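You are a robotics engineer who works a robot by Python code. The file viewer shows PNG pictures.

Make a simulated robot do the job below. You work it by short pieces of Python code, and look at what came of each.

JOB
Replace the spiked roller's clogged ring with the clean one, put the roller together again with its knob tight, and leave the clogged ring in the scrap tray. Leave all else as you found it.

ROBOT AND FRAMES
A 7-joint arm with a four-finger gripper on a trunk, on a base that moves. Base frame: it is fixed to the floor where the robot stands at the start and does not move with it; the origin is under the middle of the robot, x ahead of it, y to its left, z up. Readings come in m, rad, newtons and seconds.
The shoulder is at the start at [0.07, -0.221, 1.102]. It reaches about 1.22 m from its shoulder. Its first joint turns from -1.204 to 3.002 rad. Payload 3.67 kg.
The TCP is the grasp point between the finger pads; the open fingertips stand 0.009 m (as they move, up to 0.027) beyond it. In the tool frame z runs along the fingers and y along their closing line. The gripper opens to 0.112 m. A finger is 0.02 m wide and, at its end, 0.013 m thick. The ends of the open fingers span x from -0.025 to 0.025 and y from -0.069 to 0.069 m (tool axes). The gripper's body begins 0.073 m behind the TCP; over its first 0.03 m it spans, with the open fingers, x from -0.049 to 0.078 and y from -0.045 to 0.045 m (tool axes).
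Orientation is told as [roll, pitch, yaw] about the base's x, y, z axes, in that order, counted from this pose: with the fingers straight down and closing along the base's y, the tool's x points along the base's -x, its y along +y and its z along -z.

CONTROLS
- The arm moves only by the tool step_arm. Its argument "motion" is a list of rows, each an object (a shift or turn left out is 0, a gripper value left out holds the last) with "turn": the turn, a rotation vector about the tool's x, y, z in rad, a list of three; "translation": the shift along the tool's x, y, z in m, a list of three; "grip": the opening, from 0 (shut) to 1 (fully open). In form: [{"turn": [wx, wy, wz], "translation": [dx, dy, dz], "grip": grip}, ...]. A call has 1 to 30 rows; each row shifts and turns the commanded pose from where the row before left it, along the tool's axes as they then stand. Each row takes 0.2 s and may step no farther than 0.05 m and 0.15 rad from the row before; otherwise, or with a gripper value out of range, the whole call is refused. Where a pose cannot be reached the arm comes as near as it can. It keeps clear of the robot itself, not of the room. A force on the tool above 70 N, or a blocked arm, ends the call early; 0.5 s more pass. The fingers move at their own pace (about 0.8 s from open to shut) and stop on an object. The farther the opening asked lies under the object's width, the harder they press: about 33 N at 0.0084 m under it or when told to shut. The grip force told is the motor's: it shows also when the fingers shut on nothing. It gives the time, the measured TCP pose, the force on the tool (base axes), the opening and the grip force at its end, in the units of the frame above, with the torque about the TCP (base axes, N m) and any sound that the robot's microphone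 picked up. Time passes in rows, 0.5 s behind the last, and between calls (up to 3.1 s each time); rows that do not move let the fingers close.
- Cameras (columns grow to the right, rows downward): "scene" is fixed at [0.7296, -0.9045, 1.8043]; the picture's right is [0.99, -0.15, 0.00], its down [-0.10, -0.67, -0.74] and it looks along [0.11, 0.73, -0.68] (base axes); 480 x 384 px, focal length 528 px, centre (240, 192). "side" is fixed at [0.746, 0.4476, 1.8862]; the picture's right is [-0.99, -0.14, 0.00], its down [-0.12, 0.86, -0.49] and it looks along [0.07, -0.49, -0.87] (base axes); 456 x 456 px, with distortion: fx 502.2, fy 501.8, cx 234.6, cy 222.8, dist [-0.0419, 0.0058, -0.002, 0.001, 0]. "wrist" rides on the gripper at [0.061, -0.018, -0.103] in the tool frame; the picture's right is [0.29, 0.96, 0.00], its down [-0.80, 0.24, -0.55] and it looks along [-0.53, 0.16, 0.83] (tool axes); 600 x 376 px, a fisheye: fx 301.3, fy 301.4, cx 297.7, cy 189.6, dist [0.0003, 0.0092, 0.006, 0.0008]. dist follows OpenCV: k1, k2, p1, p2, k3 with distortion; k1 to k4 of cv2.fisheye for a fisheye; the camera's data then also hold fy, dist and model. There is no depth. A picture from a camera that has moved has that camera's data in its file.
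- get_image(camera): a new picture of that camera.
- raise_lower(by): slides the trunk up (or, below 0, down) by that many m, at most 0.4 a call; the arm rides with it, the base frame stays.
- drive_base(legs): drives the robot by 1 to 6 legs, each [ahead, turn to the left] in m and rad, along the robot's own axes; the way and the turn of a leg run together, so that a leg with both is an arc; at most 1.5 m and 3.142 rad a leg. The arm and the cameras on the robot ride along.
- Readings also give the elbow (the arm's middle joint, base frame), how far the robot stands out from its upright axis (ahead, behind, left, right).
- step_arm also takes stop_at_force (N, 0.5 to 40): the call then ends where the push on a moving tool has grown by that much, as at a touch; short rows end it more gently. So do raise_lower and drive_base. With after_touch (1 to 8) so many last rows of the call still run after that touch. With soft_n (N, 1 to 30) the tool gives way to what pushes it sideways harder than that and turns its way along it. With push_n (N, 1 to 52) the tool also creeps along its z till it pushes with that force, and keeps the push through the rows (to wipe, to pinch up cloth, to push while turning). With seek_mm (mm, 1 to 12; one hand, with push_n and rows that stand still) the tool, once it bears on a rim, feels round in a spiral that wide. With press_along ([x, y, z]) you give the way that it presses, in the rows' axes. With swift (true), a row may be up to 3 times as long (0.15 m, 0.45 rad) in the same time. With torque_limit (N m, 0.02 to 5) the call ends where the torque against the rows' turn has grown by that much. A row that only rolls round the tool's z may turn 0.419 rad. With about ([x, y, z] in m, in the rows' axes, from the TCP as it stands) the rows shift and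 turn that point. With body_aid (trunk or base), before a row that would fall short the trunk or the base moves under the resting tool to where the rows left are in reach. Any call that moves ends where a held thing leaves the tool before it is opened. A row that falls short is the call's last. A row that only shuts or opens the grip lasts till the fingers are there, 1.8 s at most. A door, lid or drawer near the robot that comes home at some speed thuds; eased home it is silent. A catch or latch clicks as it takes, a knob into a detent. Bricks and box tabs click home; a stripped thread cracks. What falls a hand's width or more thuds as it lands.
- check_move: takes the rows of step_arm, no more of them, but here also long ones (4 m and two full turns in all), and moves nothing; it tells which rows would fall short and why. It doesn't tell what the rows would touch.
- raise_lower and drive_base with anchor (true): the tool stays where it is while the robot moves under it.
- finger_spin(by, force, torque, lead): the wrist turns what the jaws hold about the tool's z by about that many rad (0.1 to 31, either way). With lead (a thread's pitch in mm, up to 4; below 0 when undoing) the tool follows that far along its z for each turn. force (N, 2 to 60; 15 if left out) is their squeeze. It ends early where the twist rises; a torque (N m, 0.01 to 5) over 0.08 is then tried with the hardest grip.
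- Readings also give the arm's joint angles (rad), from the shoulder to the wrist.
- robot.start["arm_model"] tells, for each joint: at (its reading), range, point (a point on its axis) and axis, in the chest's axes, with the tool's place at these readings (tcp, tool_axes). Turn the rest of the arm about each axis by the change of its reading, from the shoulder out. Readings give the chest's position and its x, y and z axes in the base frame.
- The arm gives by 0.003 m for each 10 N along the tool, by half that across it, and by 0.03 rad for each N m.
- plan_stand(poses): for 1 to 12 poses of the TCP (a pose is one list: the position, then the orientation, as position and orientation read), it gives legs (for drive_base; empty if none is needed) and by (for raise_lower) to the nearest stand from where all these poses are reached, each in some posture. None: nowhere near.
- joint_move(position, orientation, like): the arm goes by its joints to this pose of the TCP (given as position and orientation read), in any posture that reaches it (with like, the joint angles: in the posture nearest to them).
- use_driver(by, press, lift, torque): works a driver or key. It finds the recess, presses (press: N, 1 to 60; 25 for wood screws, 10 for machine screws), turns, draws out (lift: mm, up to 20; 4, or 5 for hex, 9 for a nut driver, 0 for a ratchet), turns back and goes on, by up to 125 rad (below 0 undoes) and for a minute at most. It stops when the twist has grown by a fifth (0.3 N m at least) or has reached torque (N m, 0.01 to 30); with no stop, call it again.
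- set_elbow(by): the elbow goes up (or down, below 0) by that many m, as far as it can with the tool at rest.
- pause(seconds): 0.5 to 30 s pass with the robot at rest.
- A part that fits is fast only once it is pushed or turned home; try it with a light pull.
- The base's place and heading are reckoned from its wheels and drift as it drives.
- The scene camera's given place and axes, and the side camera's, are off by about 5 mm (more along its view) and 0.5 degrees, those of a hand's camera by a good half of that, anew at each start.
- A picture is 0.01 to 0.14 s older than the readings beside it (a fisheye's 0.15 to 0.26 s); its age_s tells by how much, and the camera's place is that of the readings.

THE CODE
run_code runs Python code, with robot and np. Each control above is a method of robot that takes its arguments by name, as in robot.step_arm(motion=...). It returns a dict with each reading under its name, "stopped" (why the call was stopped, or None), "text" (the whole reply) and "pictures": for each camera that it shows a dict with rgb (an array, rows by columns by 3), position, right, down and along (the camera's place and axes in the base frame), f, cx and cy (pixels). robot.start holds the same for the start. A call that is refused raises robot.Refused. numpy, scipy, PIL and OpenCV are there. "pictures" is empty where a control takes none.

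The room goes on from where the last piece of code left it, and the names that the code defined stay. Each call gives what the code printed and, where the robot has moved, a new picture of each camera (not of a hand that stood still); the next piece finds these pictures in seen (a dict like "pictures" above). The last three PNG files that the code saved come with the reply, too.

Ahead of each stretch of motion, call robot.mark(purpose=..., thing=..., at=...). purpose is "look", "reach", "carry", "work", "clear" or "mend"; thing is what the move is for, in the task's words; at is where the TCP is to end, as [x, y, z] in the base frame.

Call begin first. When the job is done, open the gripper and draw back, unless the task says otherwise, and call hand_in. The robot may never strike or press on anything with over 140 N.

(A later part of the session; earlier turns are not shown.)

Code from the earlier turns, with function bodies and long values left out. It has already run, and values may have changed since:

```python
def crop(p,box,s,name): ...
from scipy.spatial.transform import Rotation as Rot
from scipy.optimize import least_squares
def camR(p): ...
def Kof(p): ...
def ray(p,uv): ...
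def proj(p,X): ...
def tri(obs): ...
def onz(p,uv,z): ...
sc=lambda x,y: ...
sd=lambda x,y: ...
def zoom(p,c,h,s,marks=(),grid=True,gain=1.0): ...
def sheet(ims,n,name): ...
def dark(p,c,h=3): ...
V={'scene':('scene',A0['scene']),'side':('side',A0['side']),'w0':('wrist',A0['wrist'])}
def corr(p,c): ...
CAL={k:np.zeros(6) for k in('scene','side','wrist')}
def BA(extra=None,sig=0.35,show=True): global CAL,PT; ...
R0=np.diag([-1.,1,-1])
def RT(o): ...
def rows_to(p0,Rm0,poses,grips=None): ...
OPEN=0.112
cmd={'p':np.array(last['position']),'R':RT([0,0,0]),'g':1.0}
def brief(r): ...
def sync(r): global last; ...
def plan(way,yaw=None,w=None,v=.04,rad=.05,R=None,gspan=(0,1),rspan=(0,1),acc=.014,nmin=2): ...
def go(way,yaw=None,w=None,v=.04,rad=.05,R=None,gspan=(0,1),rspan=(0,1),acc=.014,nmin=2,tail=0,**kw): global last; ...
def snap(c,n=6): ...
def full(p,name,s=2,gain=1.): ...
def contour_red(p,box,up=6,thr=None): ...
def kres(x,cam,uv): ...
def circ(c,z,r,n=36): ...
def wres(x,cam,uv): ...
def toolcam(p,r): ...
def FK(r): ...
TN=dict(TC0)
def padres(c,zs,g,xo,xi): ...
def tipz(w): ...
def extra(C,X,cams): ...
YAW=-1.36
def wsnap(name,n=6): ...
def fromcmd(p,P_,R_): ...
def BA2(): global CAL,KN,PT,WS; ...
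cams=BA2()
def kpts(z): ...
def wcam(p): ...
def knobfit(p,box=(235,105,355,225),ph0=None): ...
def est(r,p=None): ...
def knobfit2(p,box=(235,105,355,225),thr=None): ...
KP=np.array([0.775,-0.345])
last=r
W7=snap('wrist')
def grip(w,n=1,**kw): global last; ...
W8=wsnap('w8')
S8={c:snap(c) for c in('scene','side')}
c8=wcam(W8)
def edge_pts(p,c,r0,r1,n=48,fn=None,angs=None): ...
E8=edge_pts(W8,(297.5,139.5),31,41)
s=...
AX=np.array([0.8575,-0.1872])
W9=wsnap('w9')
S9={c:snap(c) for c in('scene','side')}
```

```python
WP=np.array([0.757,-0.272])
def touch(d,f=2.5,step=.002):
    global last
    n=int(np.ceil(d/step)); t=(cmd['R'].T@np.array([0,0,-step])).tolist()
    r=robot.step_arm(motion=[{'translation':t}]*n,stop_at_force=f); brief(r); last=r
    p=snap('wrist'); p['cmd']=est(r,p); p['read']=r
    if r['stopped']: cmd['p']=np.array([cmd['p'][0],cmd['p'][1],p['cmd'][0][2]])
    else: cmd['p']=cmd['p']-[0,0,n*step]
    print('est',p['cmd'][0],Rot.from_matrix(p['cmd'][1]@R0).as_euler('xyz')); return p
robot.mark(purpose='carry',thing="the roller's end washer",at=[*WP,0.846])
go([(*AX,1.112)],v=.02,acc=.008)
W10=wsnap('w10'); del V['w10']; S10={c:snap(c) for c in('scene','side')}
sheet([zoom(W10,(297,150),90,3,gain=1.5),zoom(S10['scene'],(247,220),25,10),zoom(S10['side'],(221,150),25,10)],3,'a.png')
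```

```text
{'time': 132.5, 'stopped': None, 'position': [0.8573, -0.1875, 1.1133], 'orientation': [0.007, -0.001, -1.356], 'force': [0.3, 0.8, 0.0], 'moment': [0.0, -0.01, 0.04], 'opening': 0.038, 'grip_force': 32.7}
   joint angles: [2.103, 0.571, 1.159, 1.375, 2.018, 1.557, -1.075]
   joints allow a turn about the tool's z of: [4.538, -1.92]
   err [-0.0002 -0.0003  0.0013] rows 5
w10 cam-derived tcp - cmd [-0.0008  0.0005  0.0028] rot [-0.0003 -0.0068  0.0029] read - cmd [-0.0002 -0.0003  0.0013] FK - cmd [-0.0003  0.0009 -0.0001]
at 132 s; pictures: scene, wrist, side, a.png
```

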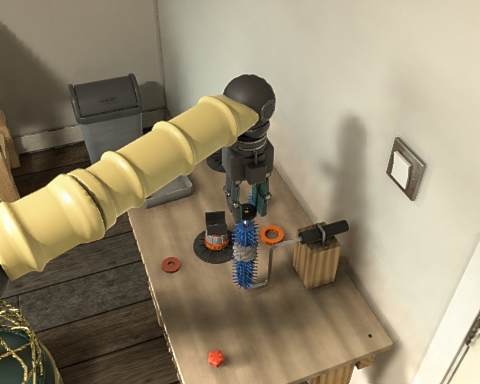

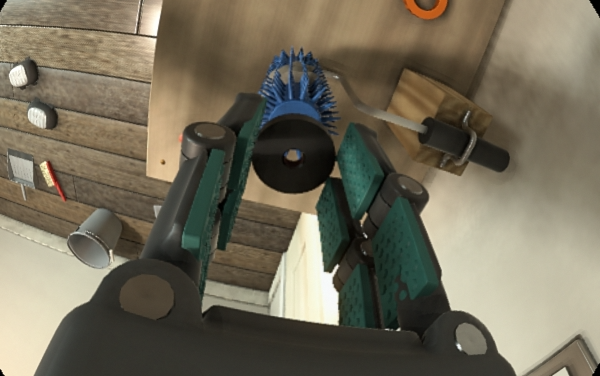

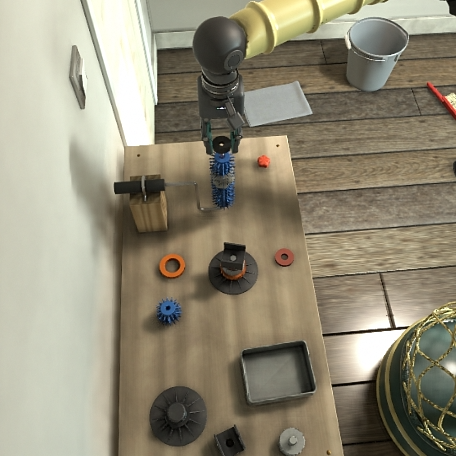

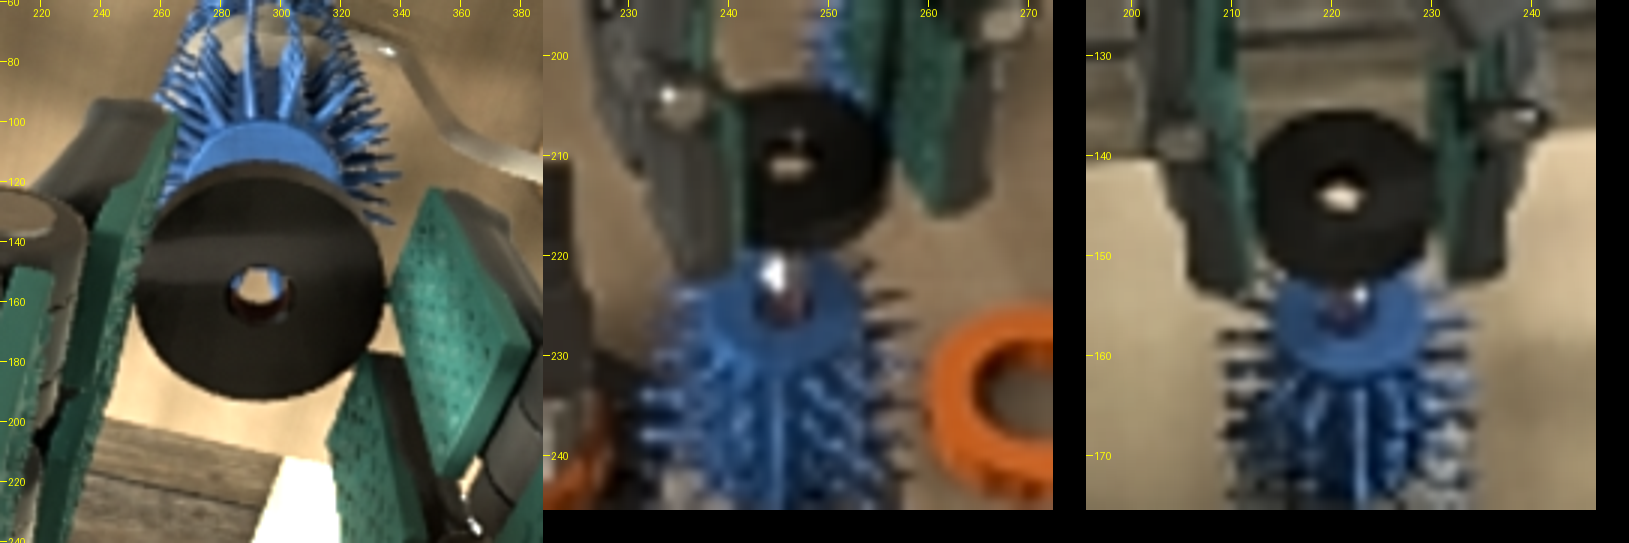

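```python
go([(0.775,-0.255,1.112),(*WP,1.03),(*WP,0.856)],yaw=YAW,v=.04,rad=.05)
W11=touch(.016)
S11={c:snap(c) for c in('scene','side')}
sheet([zoom(W11,(297,150),90,3,gain=1.5),zoom(S11['side'],proj(cams['side'],[*WP,.83]),25,10),zoom(S11['side'],(221,160),25,10)],3,'a.png')
```

```text
{'time': 135.3, 'stopped': None, 'position': [0.7587, -0.2727, 0.8554], 'orientation': [0.009, -0.001, -1.358], 'force': [-0.6, 0.3, 0.4], 'moment': [0.0, 0.01, 0.0], 'opening': 0.038, 'grip_force': 32.6}
   joint angles: [1.939, 0.84, 1.014, 1.775, 1.756, 1.251, -0.946]
   joints allow a turn about the tool's z of: [4.014, -1.92]
   err [ 0.0017 -0.0007 -0.0006] rows 12
{'time': 136.4, 'stopped': "stopped in row 3: the force on the tool changed by as much as was asked; the commanded pose now lies on the row's line, as far along as the tool got", 'position': [0.758, -0.2722, 0.8528], 'orientation': [0.009, -0.001, -1.358], 'force': [0.4, -0.6, 0.9], 'moment': [0.03, -0.02, -0.01], 'opening': 0.038, 'grip_force': 33.0}
   joint angles: [1.936, 0.841, 1.012, 1.775, 1.752, 1.248, -0.946]
   joints allow a turn about the tool's z of: [4.014, -1.92]
   stopped in row 3: the force on the tool changed by as much as was asked; the commanded pose now lies on the row's line, as far along as the tool got
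est [ 0.7586 -0.274   0.8524] [ 0.0093 -0.0007 -1.3593]
at 136 s; pictures: scene, wrist, side, a.png
```

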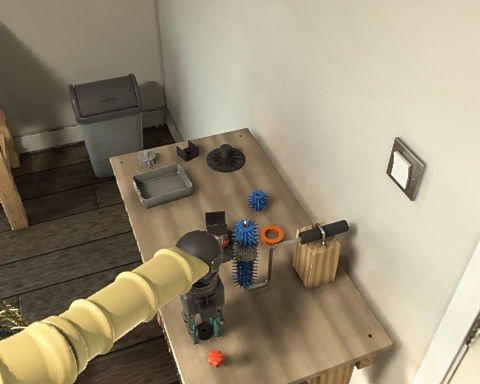

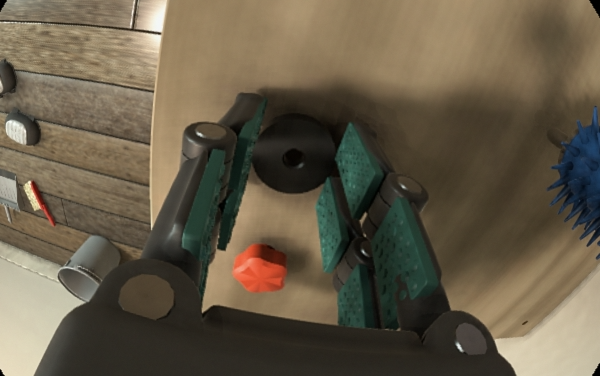

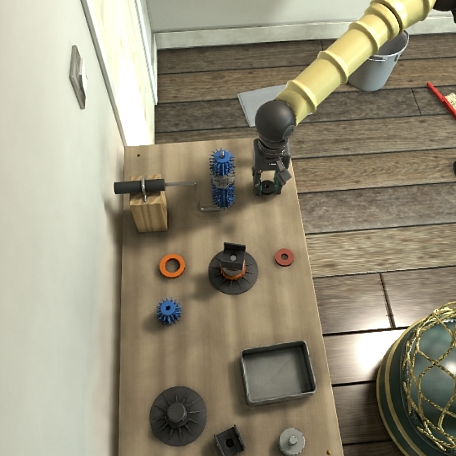

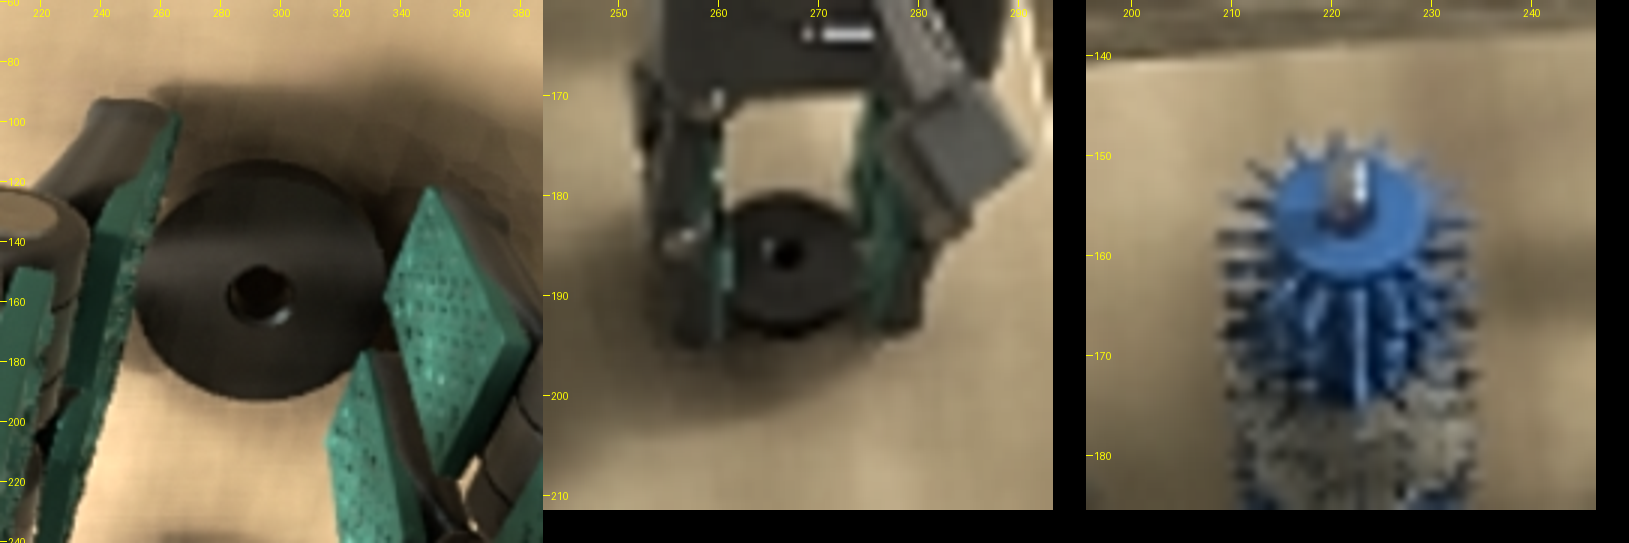

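```python
TCAM=corr(TN,CAL['wrist'])
def discfit(E,r=.0195,h=.008,x0=(0,0,.021)):
    s=least_squares(lambda x:wres([x[0],x[1],x[2],x[2]+h,r],TCAM,E)*1e3,x0,x_scale=.001,loss='soft_l1',f_scale=.15); return s.x,np.median(np.abs(s.fun))
an=np.radians(np.r_[np.arange(-140,-30,6),np.arange(70,150,6)])
for nm,p,c in(('w9',W9,(293.5,156.5)),('w10',W10,(293,153)),('w11',W11,(293,153))):
    E=edge_pts(p,c,36,46,angs=an); print(nm,discfit(E))
E=edge_pts(W11,(293,153),36,46,angs=an)
sheet([zoom(W9,(293,155),48,6,gain=3),zoom(W10,(293,155),48,6,gain=3),zoom(W11,(293,155),48,6,E.tolist(),gain=3)],3,'a.png')
k11=knobfit(W11,(222,232,300,302))
r=robot.pause(seconds=1); print(r.get('mean force'),r['force'])
```

```text
w9 (array([-0.001 , -0.0007,  0.0231]), np.float64(0.46963973551999993))
w10 (array([ 0.0008, -0.0003,  0.024 ]), np.float64(0.0751318507681252))
w11 (array([ 0.0011, -0.    ,  0.0235]), np.float64(0.15405327871535757))
knob [ 0.7432 -0.2148  0.9519  1.7366] rms 1.3654673688773724e-14 in tool [ 0.061  -0.0017 -0.0995]
[-0.25, 0.01, 1.42] [-0.4, -0.5, 1.5]
at 137 s; pictures: scene, wrist, side, a.png
```

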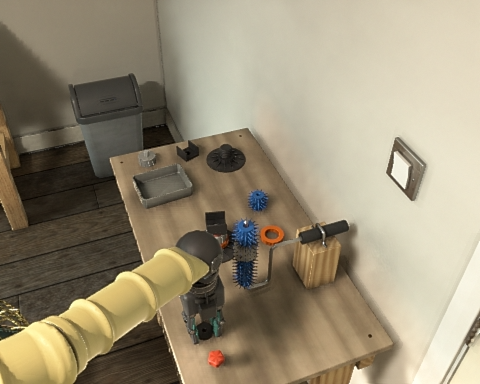

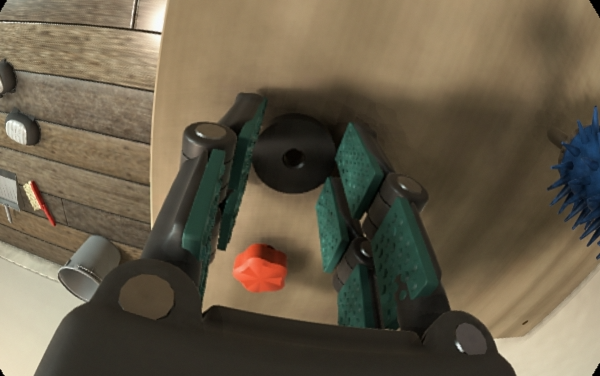

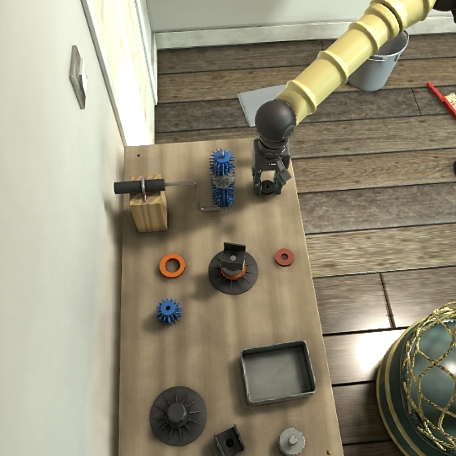

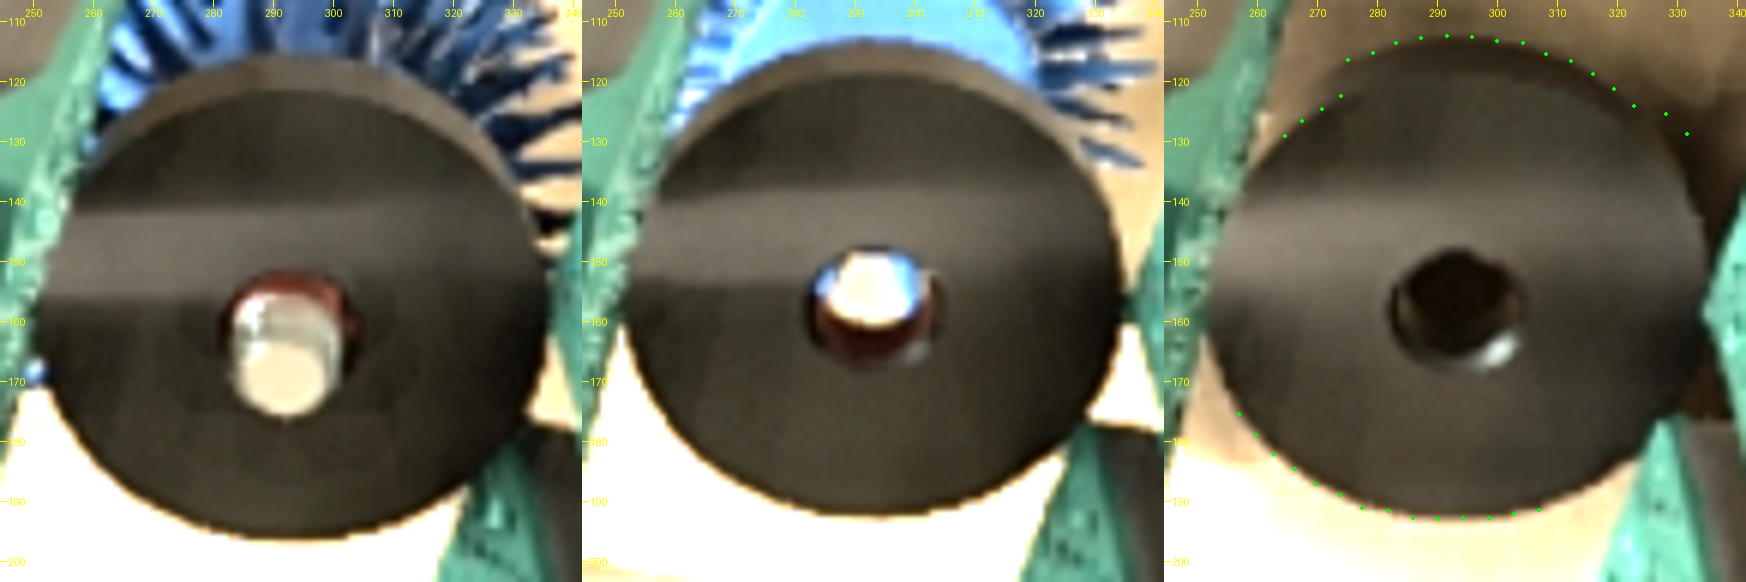

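```python
WASH_REL=W11['cmd'][0].copy()
robot.mark(purpose='clear',thing="the roller's end washer",at=[*WP,0.90])
grip(.052)
robot.mark(purpose='reach',thing="the top blue ring",at=[*AX,1.045])
go([(*WP,1.02),(0.80,-0.245,1.115),(*AX,1.115),(*AX,1.085)],yaw=YAW,w=.078,v=.045,rad=.04,gspan=(.15,.7))
W12=wsnap('w12'); del V['w12']; W12['cmd']=est(last,W12); print(W12['cmd'][0]); S12={c:snap(c) for c in('scene','side')}
sheet([zoom(W12,(295,135),60,6,gain=1.5),zoom(S12['scene'],(247,232),32,11)],2,'a.png')
sheet([zoom(S11['scene'],(246,238),32,11),zoom(S11['side'],(222,170),32,11)],2,'b.png')
```

```text
{'time': 138.0, 'stopped': None, 'position': [0.7577, -0.2709, 0.8521], 'orientation': [0.009, 0.001, -1.358], 'force': [-0.3, 0.3, -0.1], 'moment': [-0.02, 0.01, 0.01], 'opening': 0.052, 'grip_force': 0.2}
   mean force: [-0.11, -0.45, 0.51]
   joint angles: [1.936, 0.841, 1.012, 1.778, 1.752, 1.246, -0.942]
   joints allow a turn about the tool's z of: [4.014, -1.92]
{'time': 141.5, 'stopped': None, 'position': [0.8568, -0.1872, 1.0865], 'orientation': [0.007, -0.001, -1.358], 'force': [0.0, 0.3, -0.7], 'moment': [-0.01, -0.01, 0.03], 'opening': 0.0779, 'grip_force': 0.1}
   joint angles: [2.08, 0.579, 1.15, 1.4, 2.0, 1.524, -1.063]
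   joints allow a turn about the tool's z of: [4.538, -1.92]
   err [-0.0007  0.      0.0015] rows 12
w12 cam-derived tcp - cmd [-0.0008  0.0013  0.0014] rot [-0.0012 -0.0066  0.0031] read - cmd [-0.0007  0.      0.0015] FK - cmd [-0.0001  0.0007  0.0019]
[ 0.8579 -0.1878  1.0862]
at 141 s; pictures: scene, wrist, side, a.png, b.png
```

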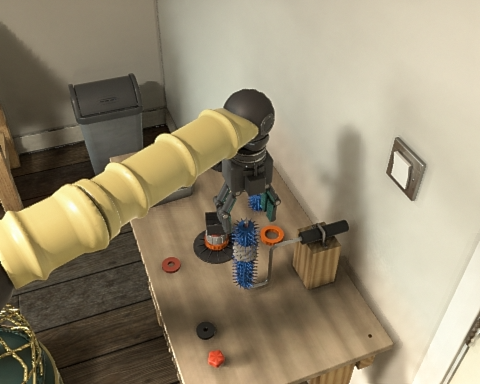

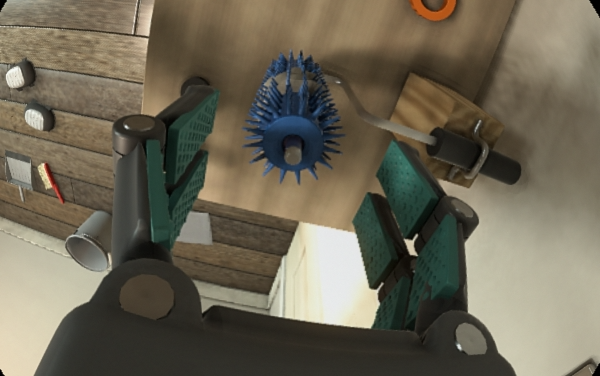

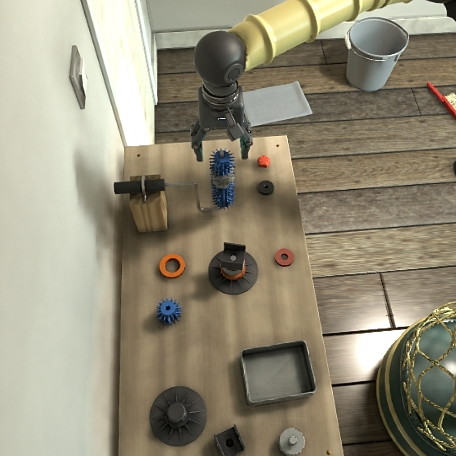

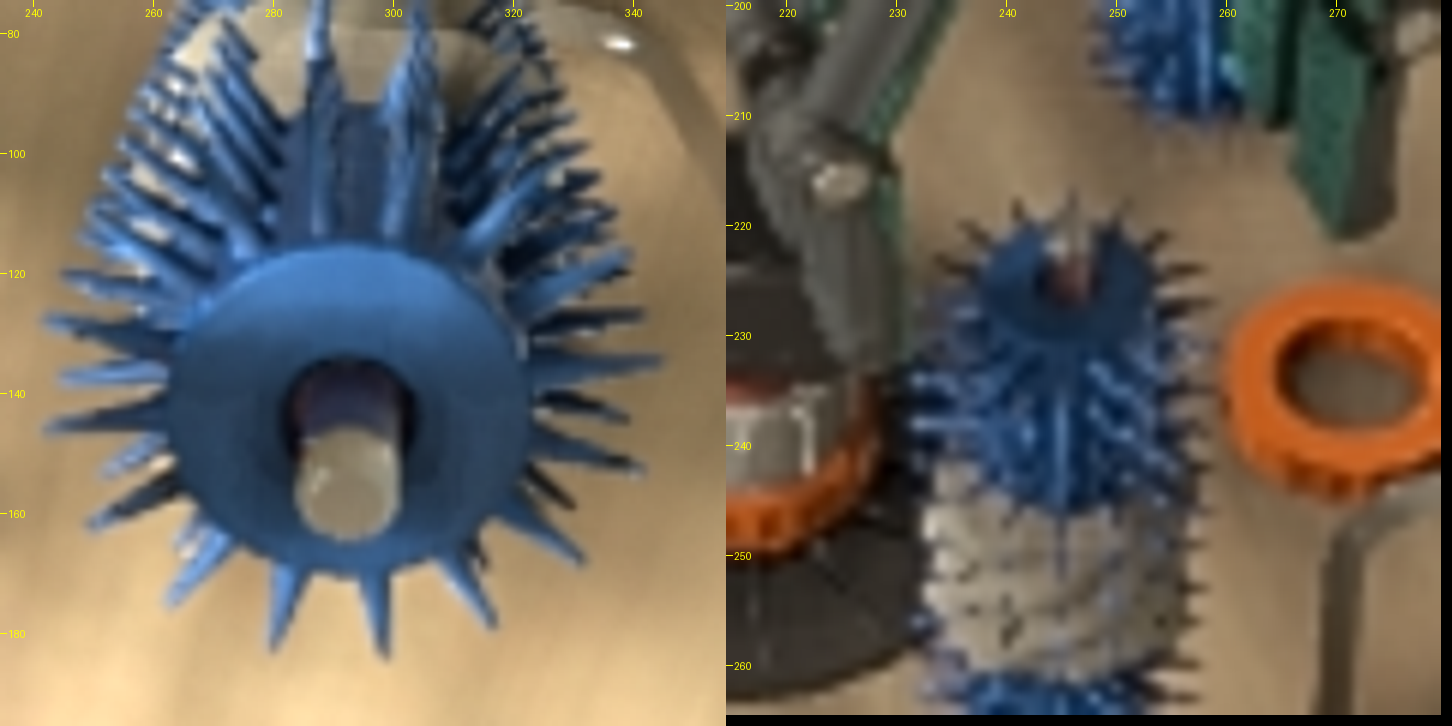

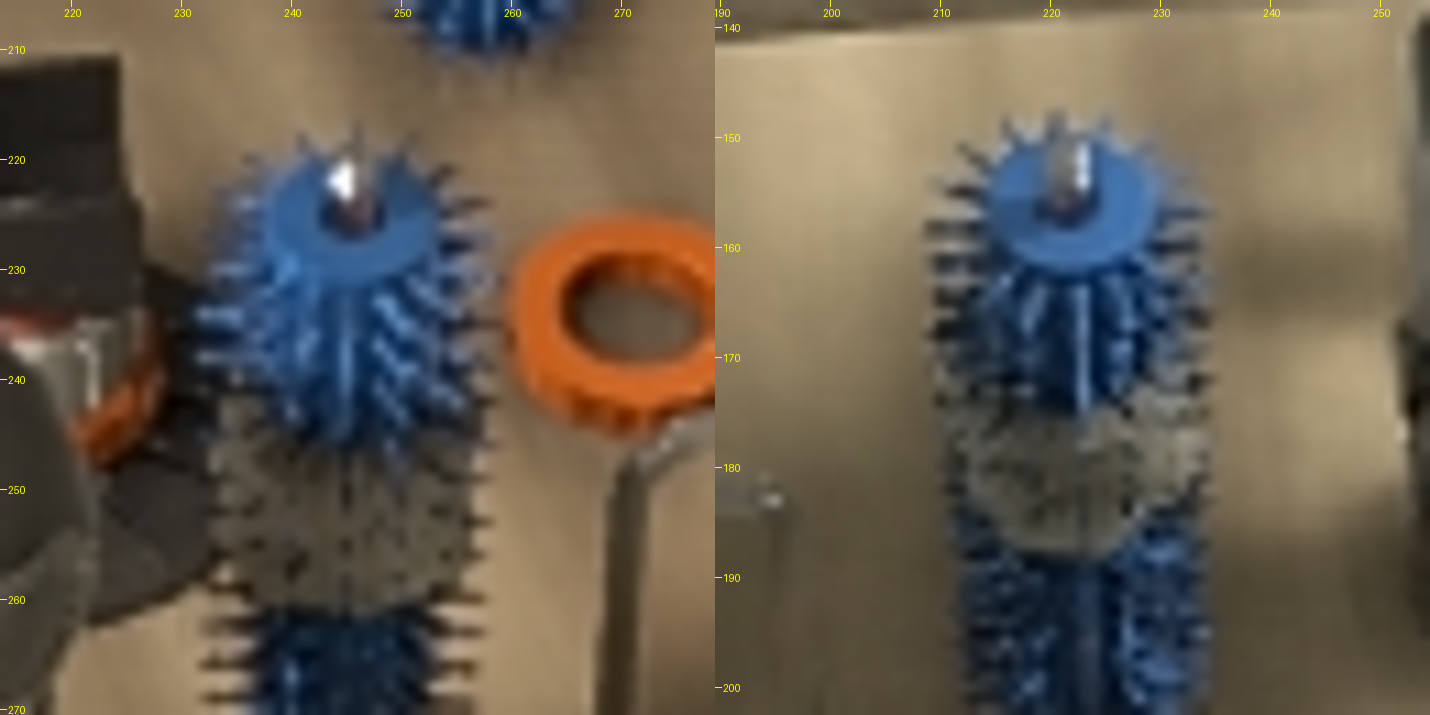

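```python
c12=wcam(W12)
X,e=tri([(cams['scene'],(245.4,225.1)),(cams['side'],(221.7,156.2)),(c12,(292.5,144))]);print(X,e)
def circfit(cam,uv,z):
    Q=onz(cam,uv,z)[:,:2]; s=least_squares(lambda x:np.hypot(*(Q-x[:2]).T)-x[2],[*Q.mean(0),.015]); return s.x,np.std(s.fun)
cv=lambda L:[(235+x/6-.5,75+y/6-.5) for x,y in L]
core12=cv([(167,400),(190,325),(250,265),(345,242),(430,258),(495,310),(528,390),(520,470),(470,545),(345,578),(240,540),(180,470)])
for z in(1.042,1.046): 
    print(z,'core',circfit(c12,core12,z),'bore',circfit(c12,cv([(280,420),(300,378),(345,357),(395,378),(417,420),(405,462),(290,465)]),z))
    print('tips',circfit(c12,cv([(42,431),(88,526),(168,606),(272,655),(386,660),(495,630),(585,563),(646,471),(664,360),(632,252),(45,318)]),z-.003))
for z in(1.056,1.06,1.064): print(z,'axle',circfit(c12,cv([(297,495),(312,527),(348,542),(385,527),(400,495)]),z))
```

```text
[ 0.8575 -0.1875  1.0443] [array([0. , 0.1]), array([-0.1, -0.3]), array([ 0.1, -1.3])]
1.042 core (array([ 0.8585, -0.189 ,  0.0162]), np.float64(0.00029155839211047444)) bore (array([ 0.8587, -0.1898,  0.0062]), np.float64(0.0001894033327261659))
tips (array([ 0.8583, -0.1885,  0.0279]), np.float64(0.00016405123131985096))
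1.046 core (array([ 0.8576, -0.1874,  0.0157]), np.float64(0.00028343787262894446)) bore (array([ 0.8578, -0.1882,  0.006 ]), np.float64(0.00018412804827240136))
tips (array([ 0.8574, -0.1869,  0.0272]), np.float64(0.00015957554957107107))
1.056 axle (array([ 0.8587, -0.1895,  0.0041]), np.float64(4.574086282768135e-05))
1.06 axle (array([ 0.8577, -0.1877,  0.004 ]), np.float64(4.4329278105161664e-05))
1.064 axle (array([ 0.8567, -0.1858,  0.0039]), np.float64(4.2917693382632265e-05))
at 141 s; pictures: none, as the robot has not moved
```

```python
cmd['p']=cmd['p']+[0.0003,-0.0005,0.001]
AX=np.array([0.8576,-0.1875])
go([(*AX,1.045)],yaw=YAW,w=.070,v=.02)
grip(.046)
W13=wsnap('w13'); del V['w13']; W13['cmd']=est(last,W13); print(W13['cmd'][0]); S13={c:snap(c) for c in('scene','side')}
sheet([zoom(W13,(297,170),90,3,gain=1.5),zoom(S13['scene'],(247,232),25,10),zoom(S13['side'],(221,162),25,10)],3,'a.png')
```

```text
{'time': 143.4, 'stopped': None, 'position': [0.8564, -0.1889, 1.045], 'orientation': [0.007, 0.001, -1.358], 'force': [0.4, 0.0, 0.6], 'moment': [0.0, -0.04, 0.0], 'opening': 0.0694, 'grip_force': 0.2}
   joint angles: [2.046, 0.59, 1.133, 1.431, 1.976, 1.473, -1.049]
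   joints allow a turn about the tool's z of: [4.538, -1.92]
   err [-0.0012 -0.0014  0.    ] rows 4
{'time': 144.5, 'stopped': None, 'position': [0.8562, -0.1889, 1.0451], 'orientation': [0.007, 0.001, -1.356], 'force': [-1.5, 1.3, -0.4], 'moment': [-0.02, -0.04, 0.0], 'opening': 0.0523, 'grip_force': 19.7}
   mean force: [-0.23, 0.32, 0.29]
   joint angles: [2.046, 0.592, 1.133, 1.431, 1.976, 1.473, -1.051]
   joints allow a turn about the tool's z of: [4.538, -1.92]
w13 cam-derived tcp - cmd [-0.0013  0.0002  0.0002] rot [ 0.0021 -0.0059  0.003 ] read - cmd [-0.0014 -0.0014  0.0001] FK - cmd [-0.0002 -0.0008  0.0013]
[ 0.8576 -0.1895  1.0451]
at 145 s; pictures: scene, wrist, side, a.png
```

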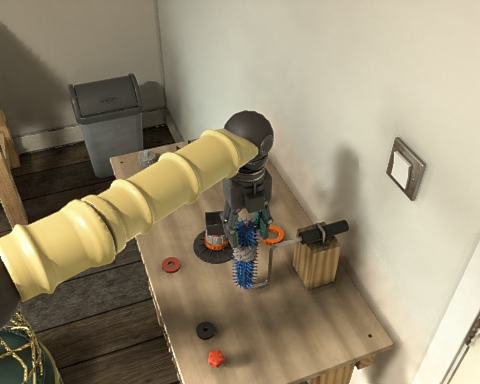

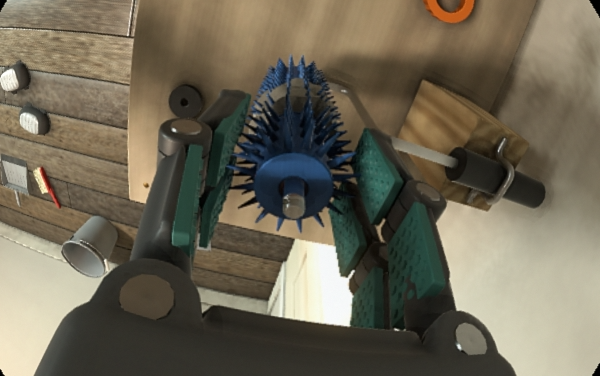

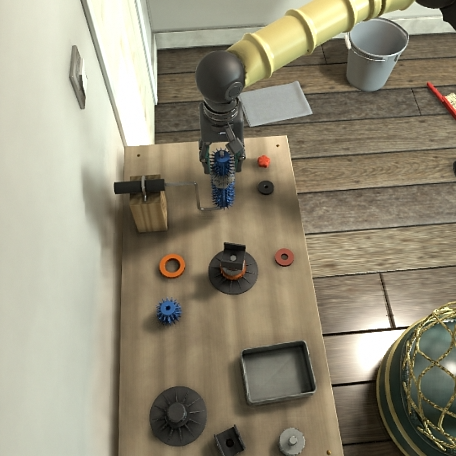

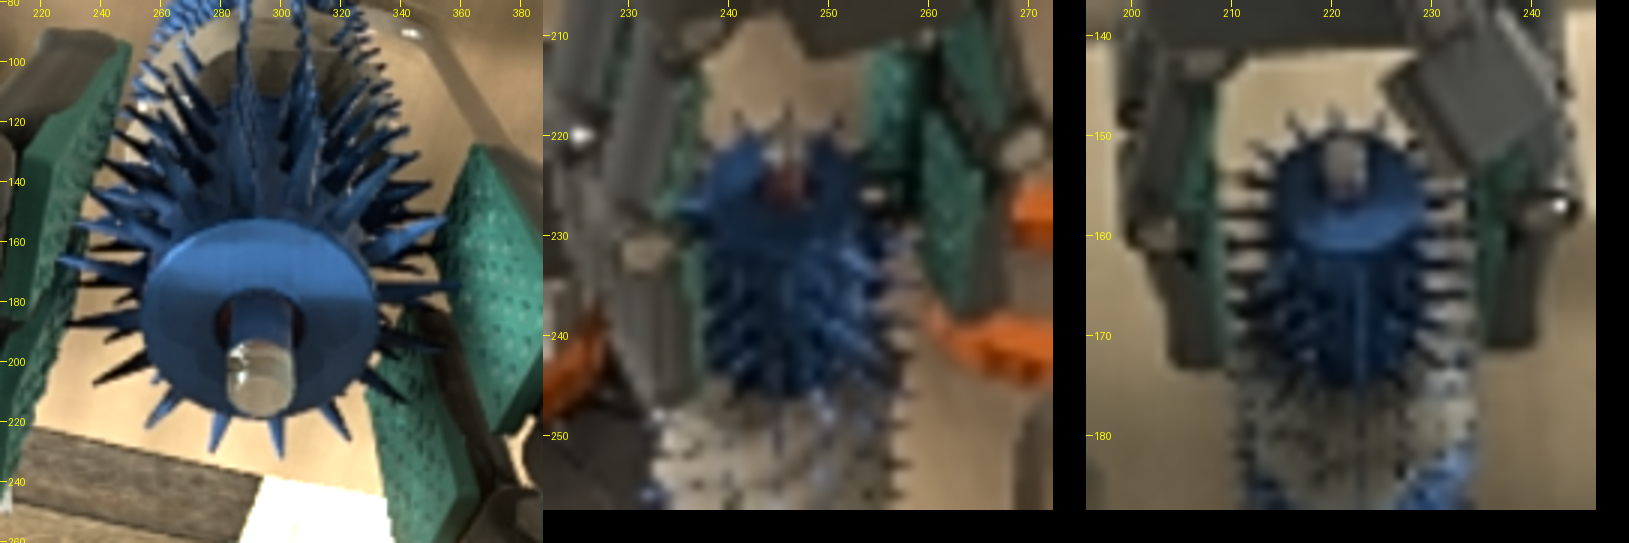

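```python
RP=np.array([0.742,-0.188])
robot.mark(purpose='carry',thing="the top blue ring",at=[*RP,0.864])
go([(*AX,1.128)],v=.02,acc=.008)
W14=wsnap('w14'); del V['w14']; W14['cmd']=est(last,W14); print(W14['cmd'][0]); S14={c:snap(c) for c in('scene','side')}
sheet([zoom(W14,(297,170),90,3,gain=1.5),zoom(S14['scene'],(247,218),35,7),zoom(S14['side'],(221,155),35,7)],3,'a.png')
```

```text
{'time': 146.4, 'stopped': None, 'position': [0.8576, -0.1873, 1.1285], 'orientation': [0.007, 0.001, -1.358], 'force': [-0.8, -0.1, 0.0], 'moment': [-0.05, 0.02, -0.01], 'opening': 0.0523, 'grip_force': 19.2}
   joint angles: [2.115, 0.567, 1.164, 1.361, 2.028, 1.576, -1.082]
   joints allow a turn about the tool's z of: [4.538, -1.92]
   err [0.     0.0002 0.0005] rows 7
w14 cam-derived tcp - cmd [-0.0027  0.0001  0.0017] rot [ 0.0021 -0.0069  0.0013] read - cmd [0.     0.0002 0.0005] FK - cmd [-0.0008 -0.0005  0.0007]
[ 0.8573 -0.1889  1.1286]
at 146 s; pictures: scene, wrist, side, a.png
```

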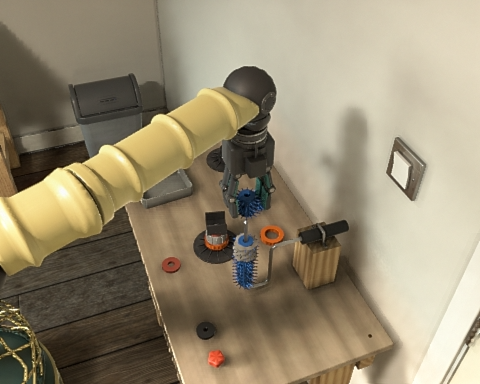

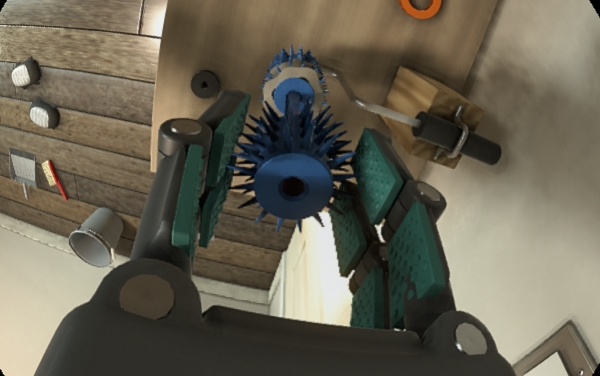

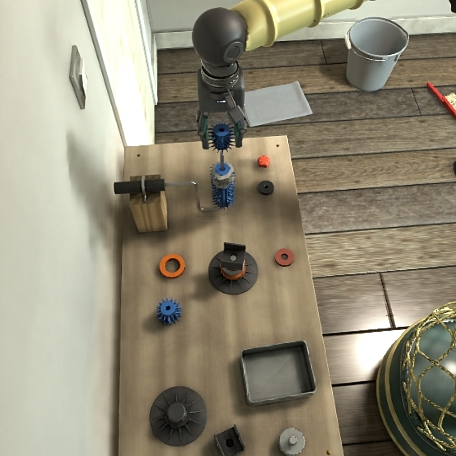

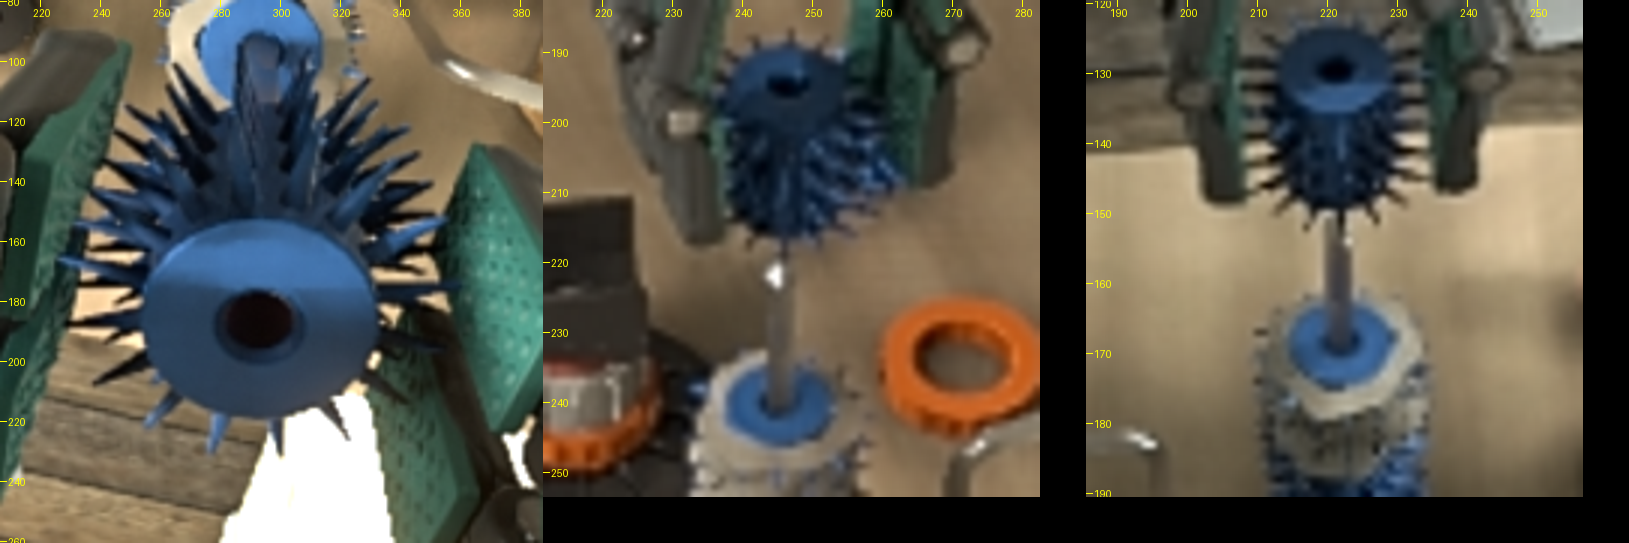

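```python
go([(*RP,1.128),(*RP,0.873)],yaw=YAW,v=.04,rad=.05)
W15=touch(.016)
S15={c:snap(c) for c in('scene','side')}
sheet([zoom(W15,(297,170),90,3,gain=1.5),zoom(S15['side'],proj(cams['side'],[*RP,.85]),25,10),zoom(S15['side'],(221,168),25,10)],3,'a.png')
```

```text
{'time': 149.2, 'stopped': None, 'position': [0.7435, -0.1874, 0.8713], 'orientation': [0.007, 0.001, -1.358], 'force': [0.0, -0.2, -0.1], 'moment': [-0.04, -0.02, -0.02], 'opening': 0.0523, 'grip_force': 19.9}
   joint angles: [1.96, 0.733, 1.03, 1.82, 1.789, 1.239, -0.81]
   joints allow a turn about the tool's z of: [4.363, -2.094]
   err [ 0.0015  0.0006 -0.0017] rows 12
{'time': 151.1, 'stopped': "stopped in row 7: the force on the tool changed by as much as was asked; the commanded pose now lies on the row's line, as far along as the tool got", 'position': [0.7426, -0.1887, 0.8635], 'orientation': [0.007, 0.001, -1.358], 'force': [-0.5, -1.1, 1.9], 'moment': [-0.03, -0.02, 0.02], 'opening': 0.0523, 'grip_force': 19.7}
   joint angles: [1.951, 0.73, 1.025, 1.819, 1.78, 1.227, -0.808]
   joints allow a turn about the tool's z of: [4.363, -2.094]
   stopped in row 7: the force on the tool changed by as much as was asked; the commanded pose now lies on the row's line, as far along as the tool got
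est [ 0.7441 -0.1896  0.8632] [ 0.0066  0.0009 -1.3588]
at 151 s; pictures: scene, wrist, side, a.png
```

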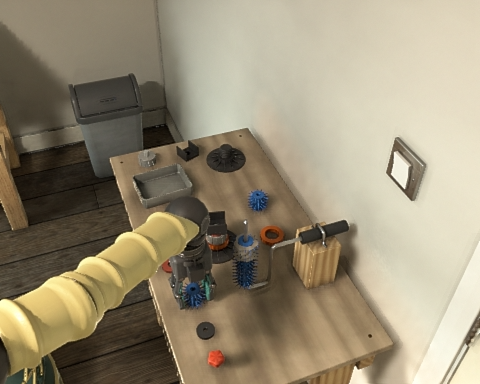

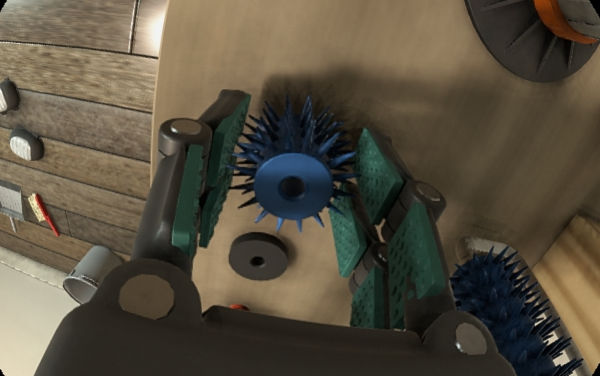

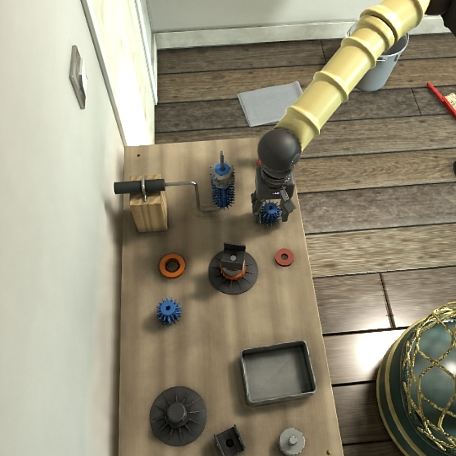

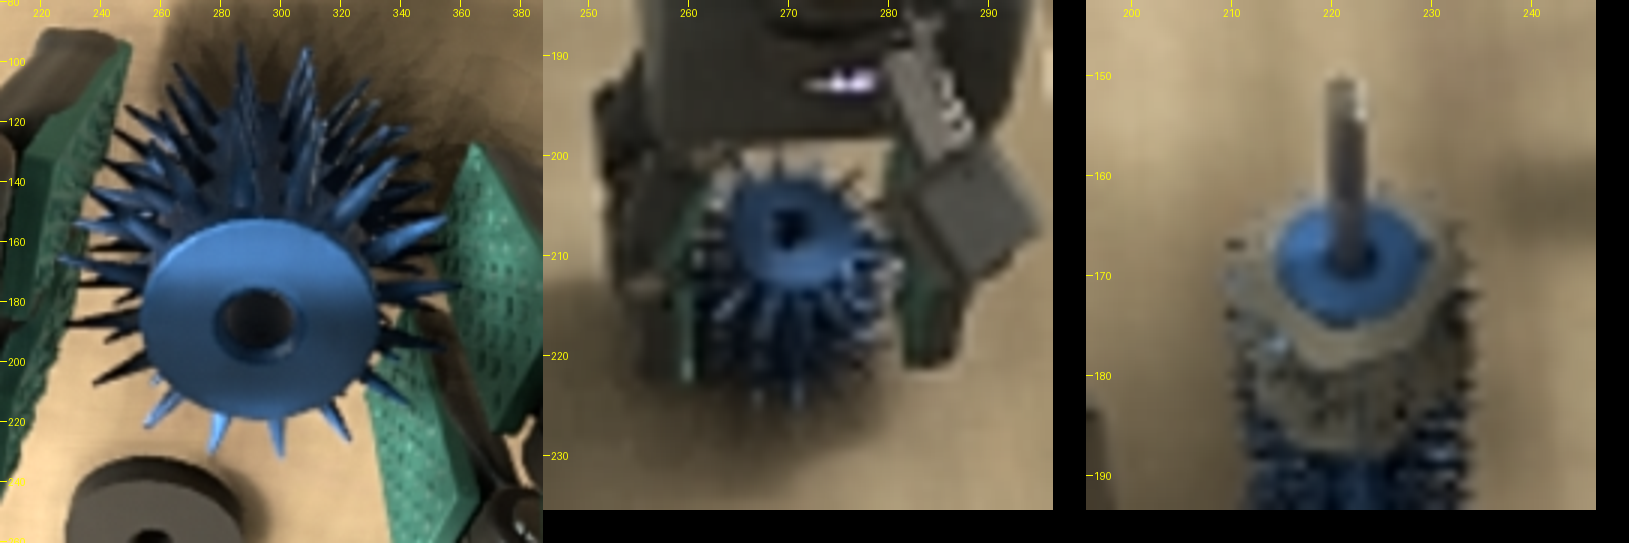

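```python
RING_REL=W15['cmd'][0].copy()
print(tri([(cams['scene'],(245.2,240.4)),(cams['side'],(221.8,168.6))]))
robot.mark(purpose='clear',thing="the top blue ring",at=[*RP,0.92])
grip(.070)
cmd['p']=cmd['p']+[0.0003,-0.0015,0]
robot.mark(purpose='reach',thing="the clogged ring",at=[*AX,1.002])
go([(*cmd['p'][:2],1.112),(*AX,1.112),(*AX,1.002)],yaw=YAW,w=.072,v=.04,rad=.035)
grip(.046)
W16=wsnap('w16'); del V['w16']; W16['cmd']=est(last,W16); print(W16['cmd'][0]); S16={c:snap(c) for c in('scene','side')}
sheet([zoom(W16,(297,190),90,3,gain=1.5),zoom(S16['scene'],(247,242),25,10),zoom(S16['side'],(221,172),25,10)],3,'a.png')
```

```text
(array([ 0.858 , -0.1876,  0.9992]), [array([ 0., -0.]), array([0., 0.])])
{'time': 151.7, 'stopped': None, 'position': [0.7427, -0.1891, 0.8631], 'orientation': [0.007, 0.001, -1.358], 'force': [-0.5, 0.1, 0.3], 'moment': [0.0, 0.04, -0.01], 'opening': 0.0701, 'grip_force': 0.1}
   mean force: [0.23, -0.31, 0.39]
   joint angles: [1.95, 0.731, 1.025, 1.819, 1.78, 1.227, -0.808]
   joints allow a turn about the tool's z of: [4.363, -2.094]
{'time': 154.9, 'stopped': None, 'position': [0.8575, -0.1864, 1.0024], 'orientation': [0.006, -0.002, -1.357], 'force': [-0.2, 0.2, -0.5], 'moment': [-0.02, 0.01, 0.0], 'opening': 0.0712, 'grip_force': 0.0}
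   joint angles: [2.011, 0.592, 1.114, 1.452, 1.951, 1.422, -1.037]
   joints allow a turn about the tool's z of: [4.538, -1.92]
   err [-0.0001  0.0011  0.0004] rows 14
{'time': 156.0, 'stopped': None, 'position': [0.8585, -0.1875, 1.0016], 'orientation': [0.006, -0.002, -1.358], 'force': [-1.5, -1.5, 0.6], 'moment': [-0.04, 0.04, 0.01], 'opening': 0.0525, 'grip_force': 19.7}
   mean force: [-1.44, -0.51, 0.49]
   joint angles: [2.009, 0.593, 1.114, 1.452, 1.951, 1.422, -1.037]
   joints allow a turn about the tool's z of: [4.538, -1.92]
w16 cam-derived tcp - cmd [0.0003 0.0007 0.0009] rot [ 0.0013 -0.005   0.0037] read - cmd [ 0.0009  0.     -0.0004] FK - cmd [0.0006 0.001  0.0008]
[ 0.8591 -0.1882  1.002 ]
at 156 s; pictures: scene, wrist, side, a.png
```

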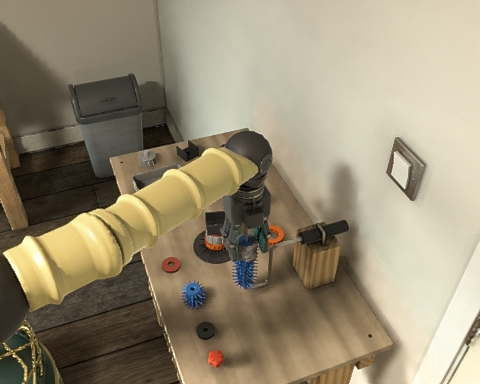

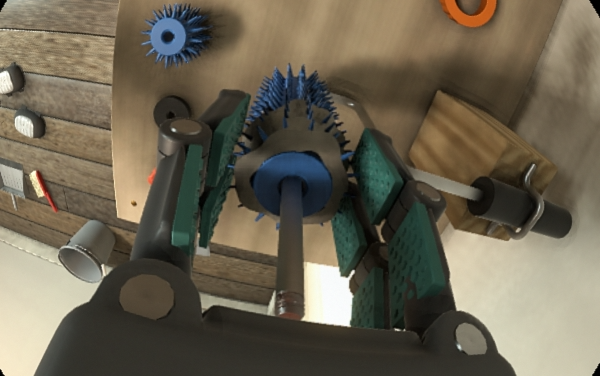

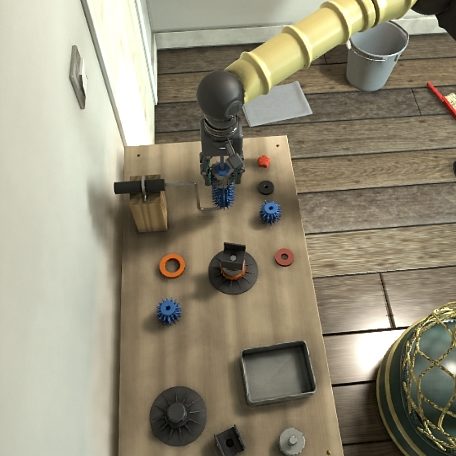

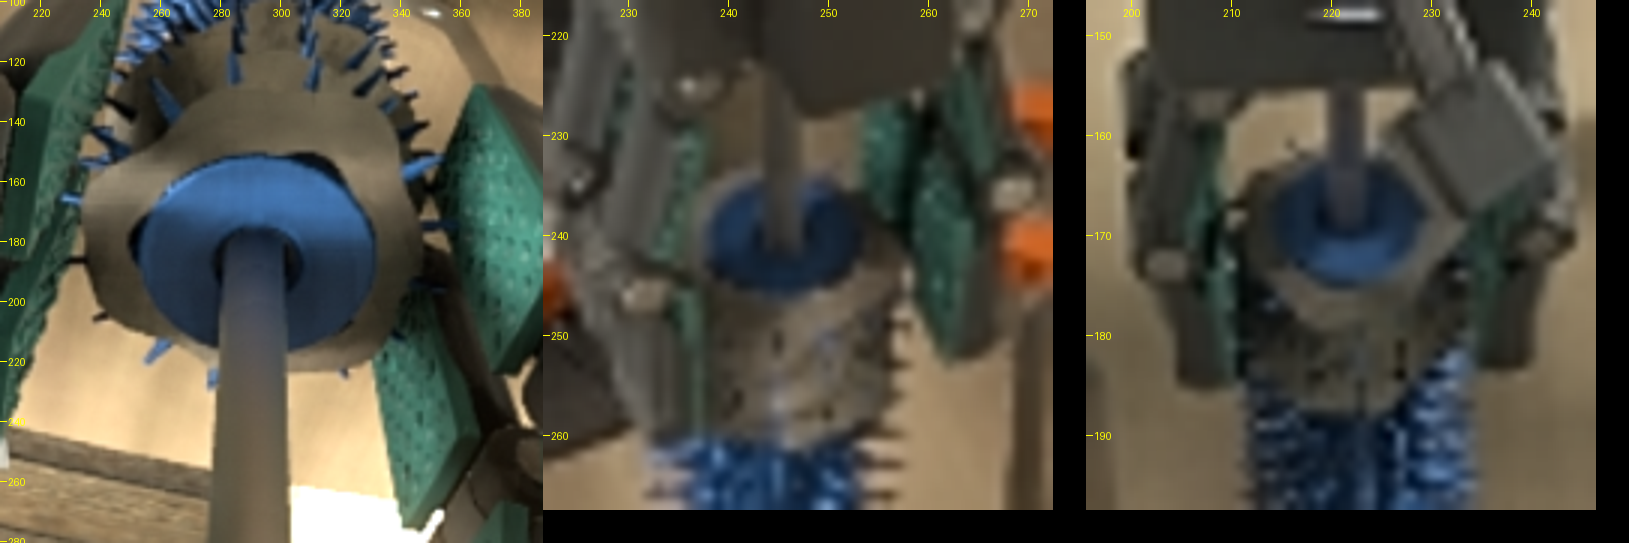

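```python
TR=np.array([tri([(cams['side'],(130+u[0]/5-.5,320+u[1]/5-.5)),(cams['w1'],(w[0]/2,w[1]/2))])[0] for u,w in[((560,155),(972,272)),((875,105),(993,106)),((933,355),(1101,130)),((600,415),(1063,280))]]); print(TR)
TP=TR.mean(0)[:2]; print(TP)
robot.mark(purpose='carry',thing="the clogged ring",at=[*TP,0.869])
cmd['p']=cmd['p']+[0.0008,-0.0002,0]
go([(*AX,1.13)],v=.02,acc=.008)
assert abs(last['opening']-.0525)<.003 and not last['stopped']
W17=wsnap('w17'); del V['w17']; W17['cmd']=est(last,W17); print(W17['cmd'][0]); S17={c:snap(c) for c in('scene','side')}
sheet([zoom(W17,(297,150),90,3,gain=1.5),zoom(S17['scene'],(247,228),45,6),zoom(S17['side'],(221,160),45,6)],3,'a.png')
```

```text
[[0.7705 0.159  0.8512]
 [0.6399 0.1154 0.8345]
 [0.6082 0.2197 0.8515]
 [0.7395 0.2612 0.8547]]
[0.6895 0.1888]
{'time': 158.3, 'stopped': None, 'position': [0.8559, -0.1858, 1.1289], 'orientation': [0.006, 0.0, -1.357], 'force': [-0.5, 0.4, -1.4], 'moment': [0.01, -0.02, -0.02], 'opening': 0.0525, 'grip_force': 20.1}
   joint angles: [2.121, 0.564, 1.162, 1.36, 2.033, 1.578, -1.08]
   joints allow a turn about the tool's z of: [4.538, -1.92]
   err [-0.0017  0.0017 -0.0011] rows 9
w17 cam-derived tcp - cmd [-0.0022  0.0023  0.0005] rot [-0.0001 -0.0039  0.0034] read - cmd [-0.0017  0.0017 -0.0011] FK - cmd [-0.0013  0.0009  0.0006]
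[ 0.8567 -0.1872  1.1296]
at 158 s; pictures: scene, wrist, side, a.png
```

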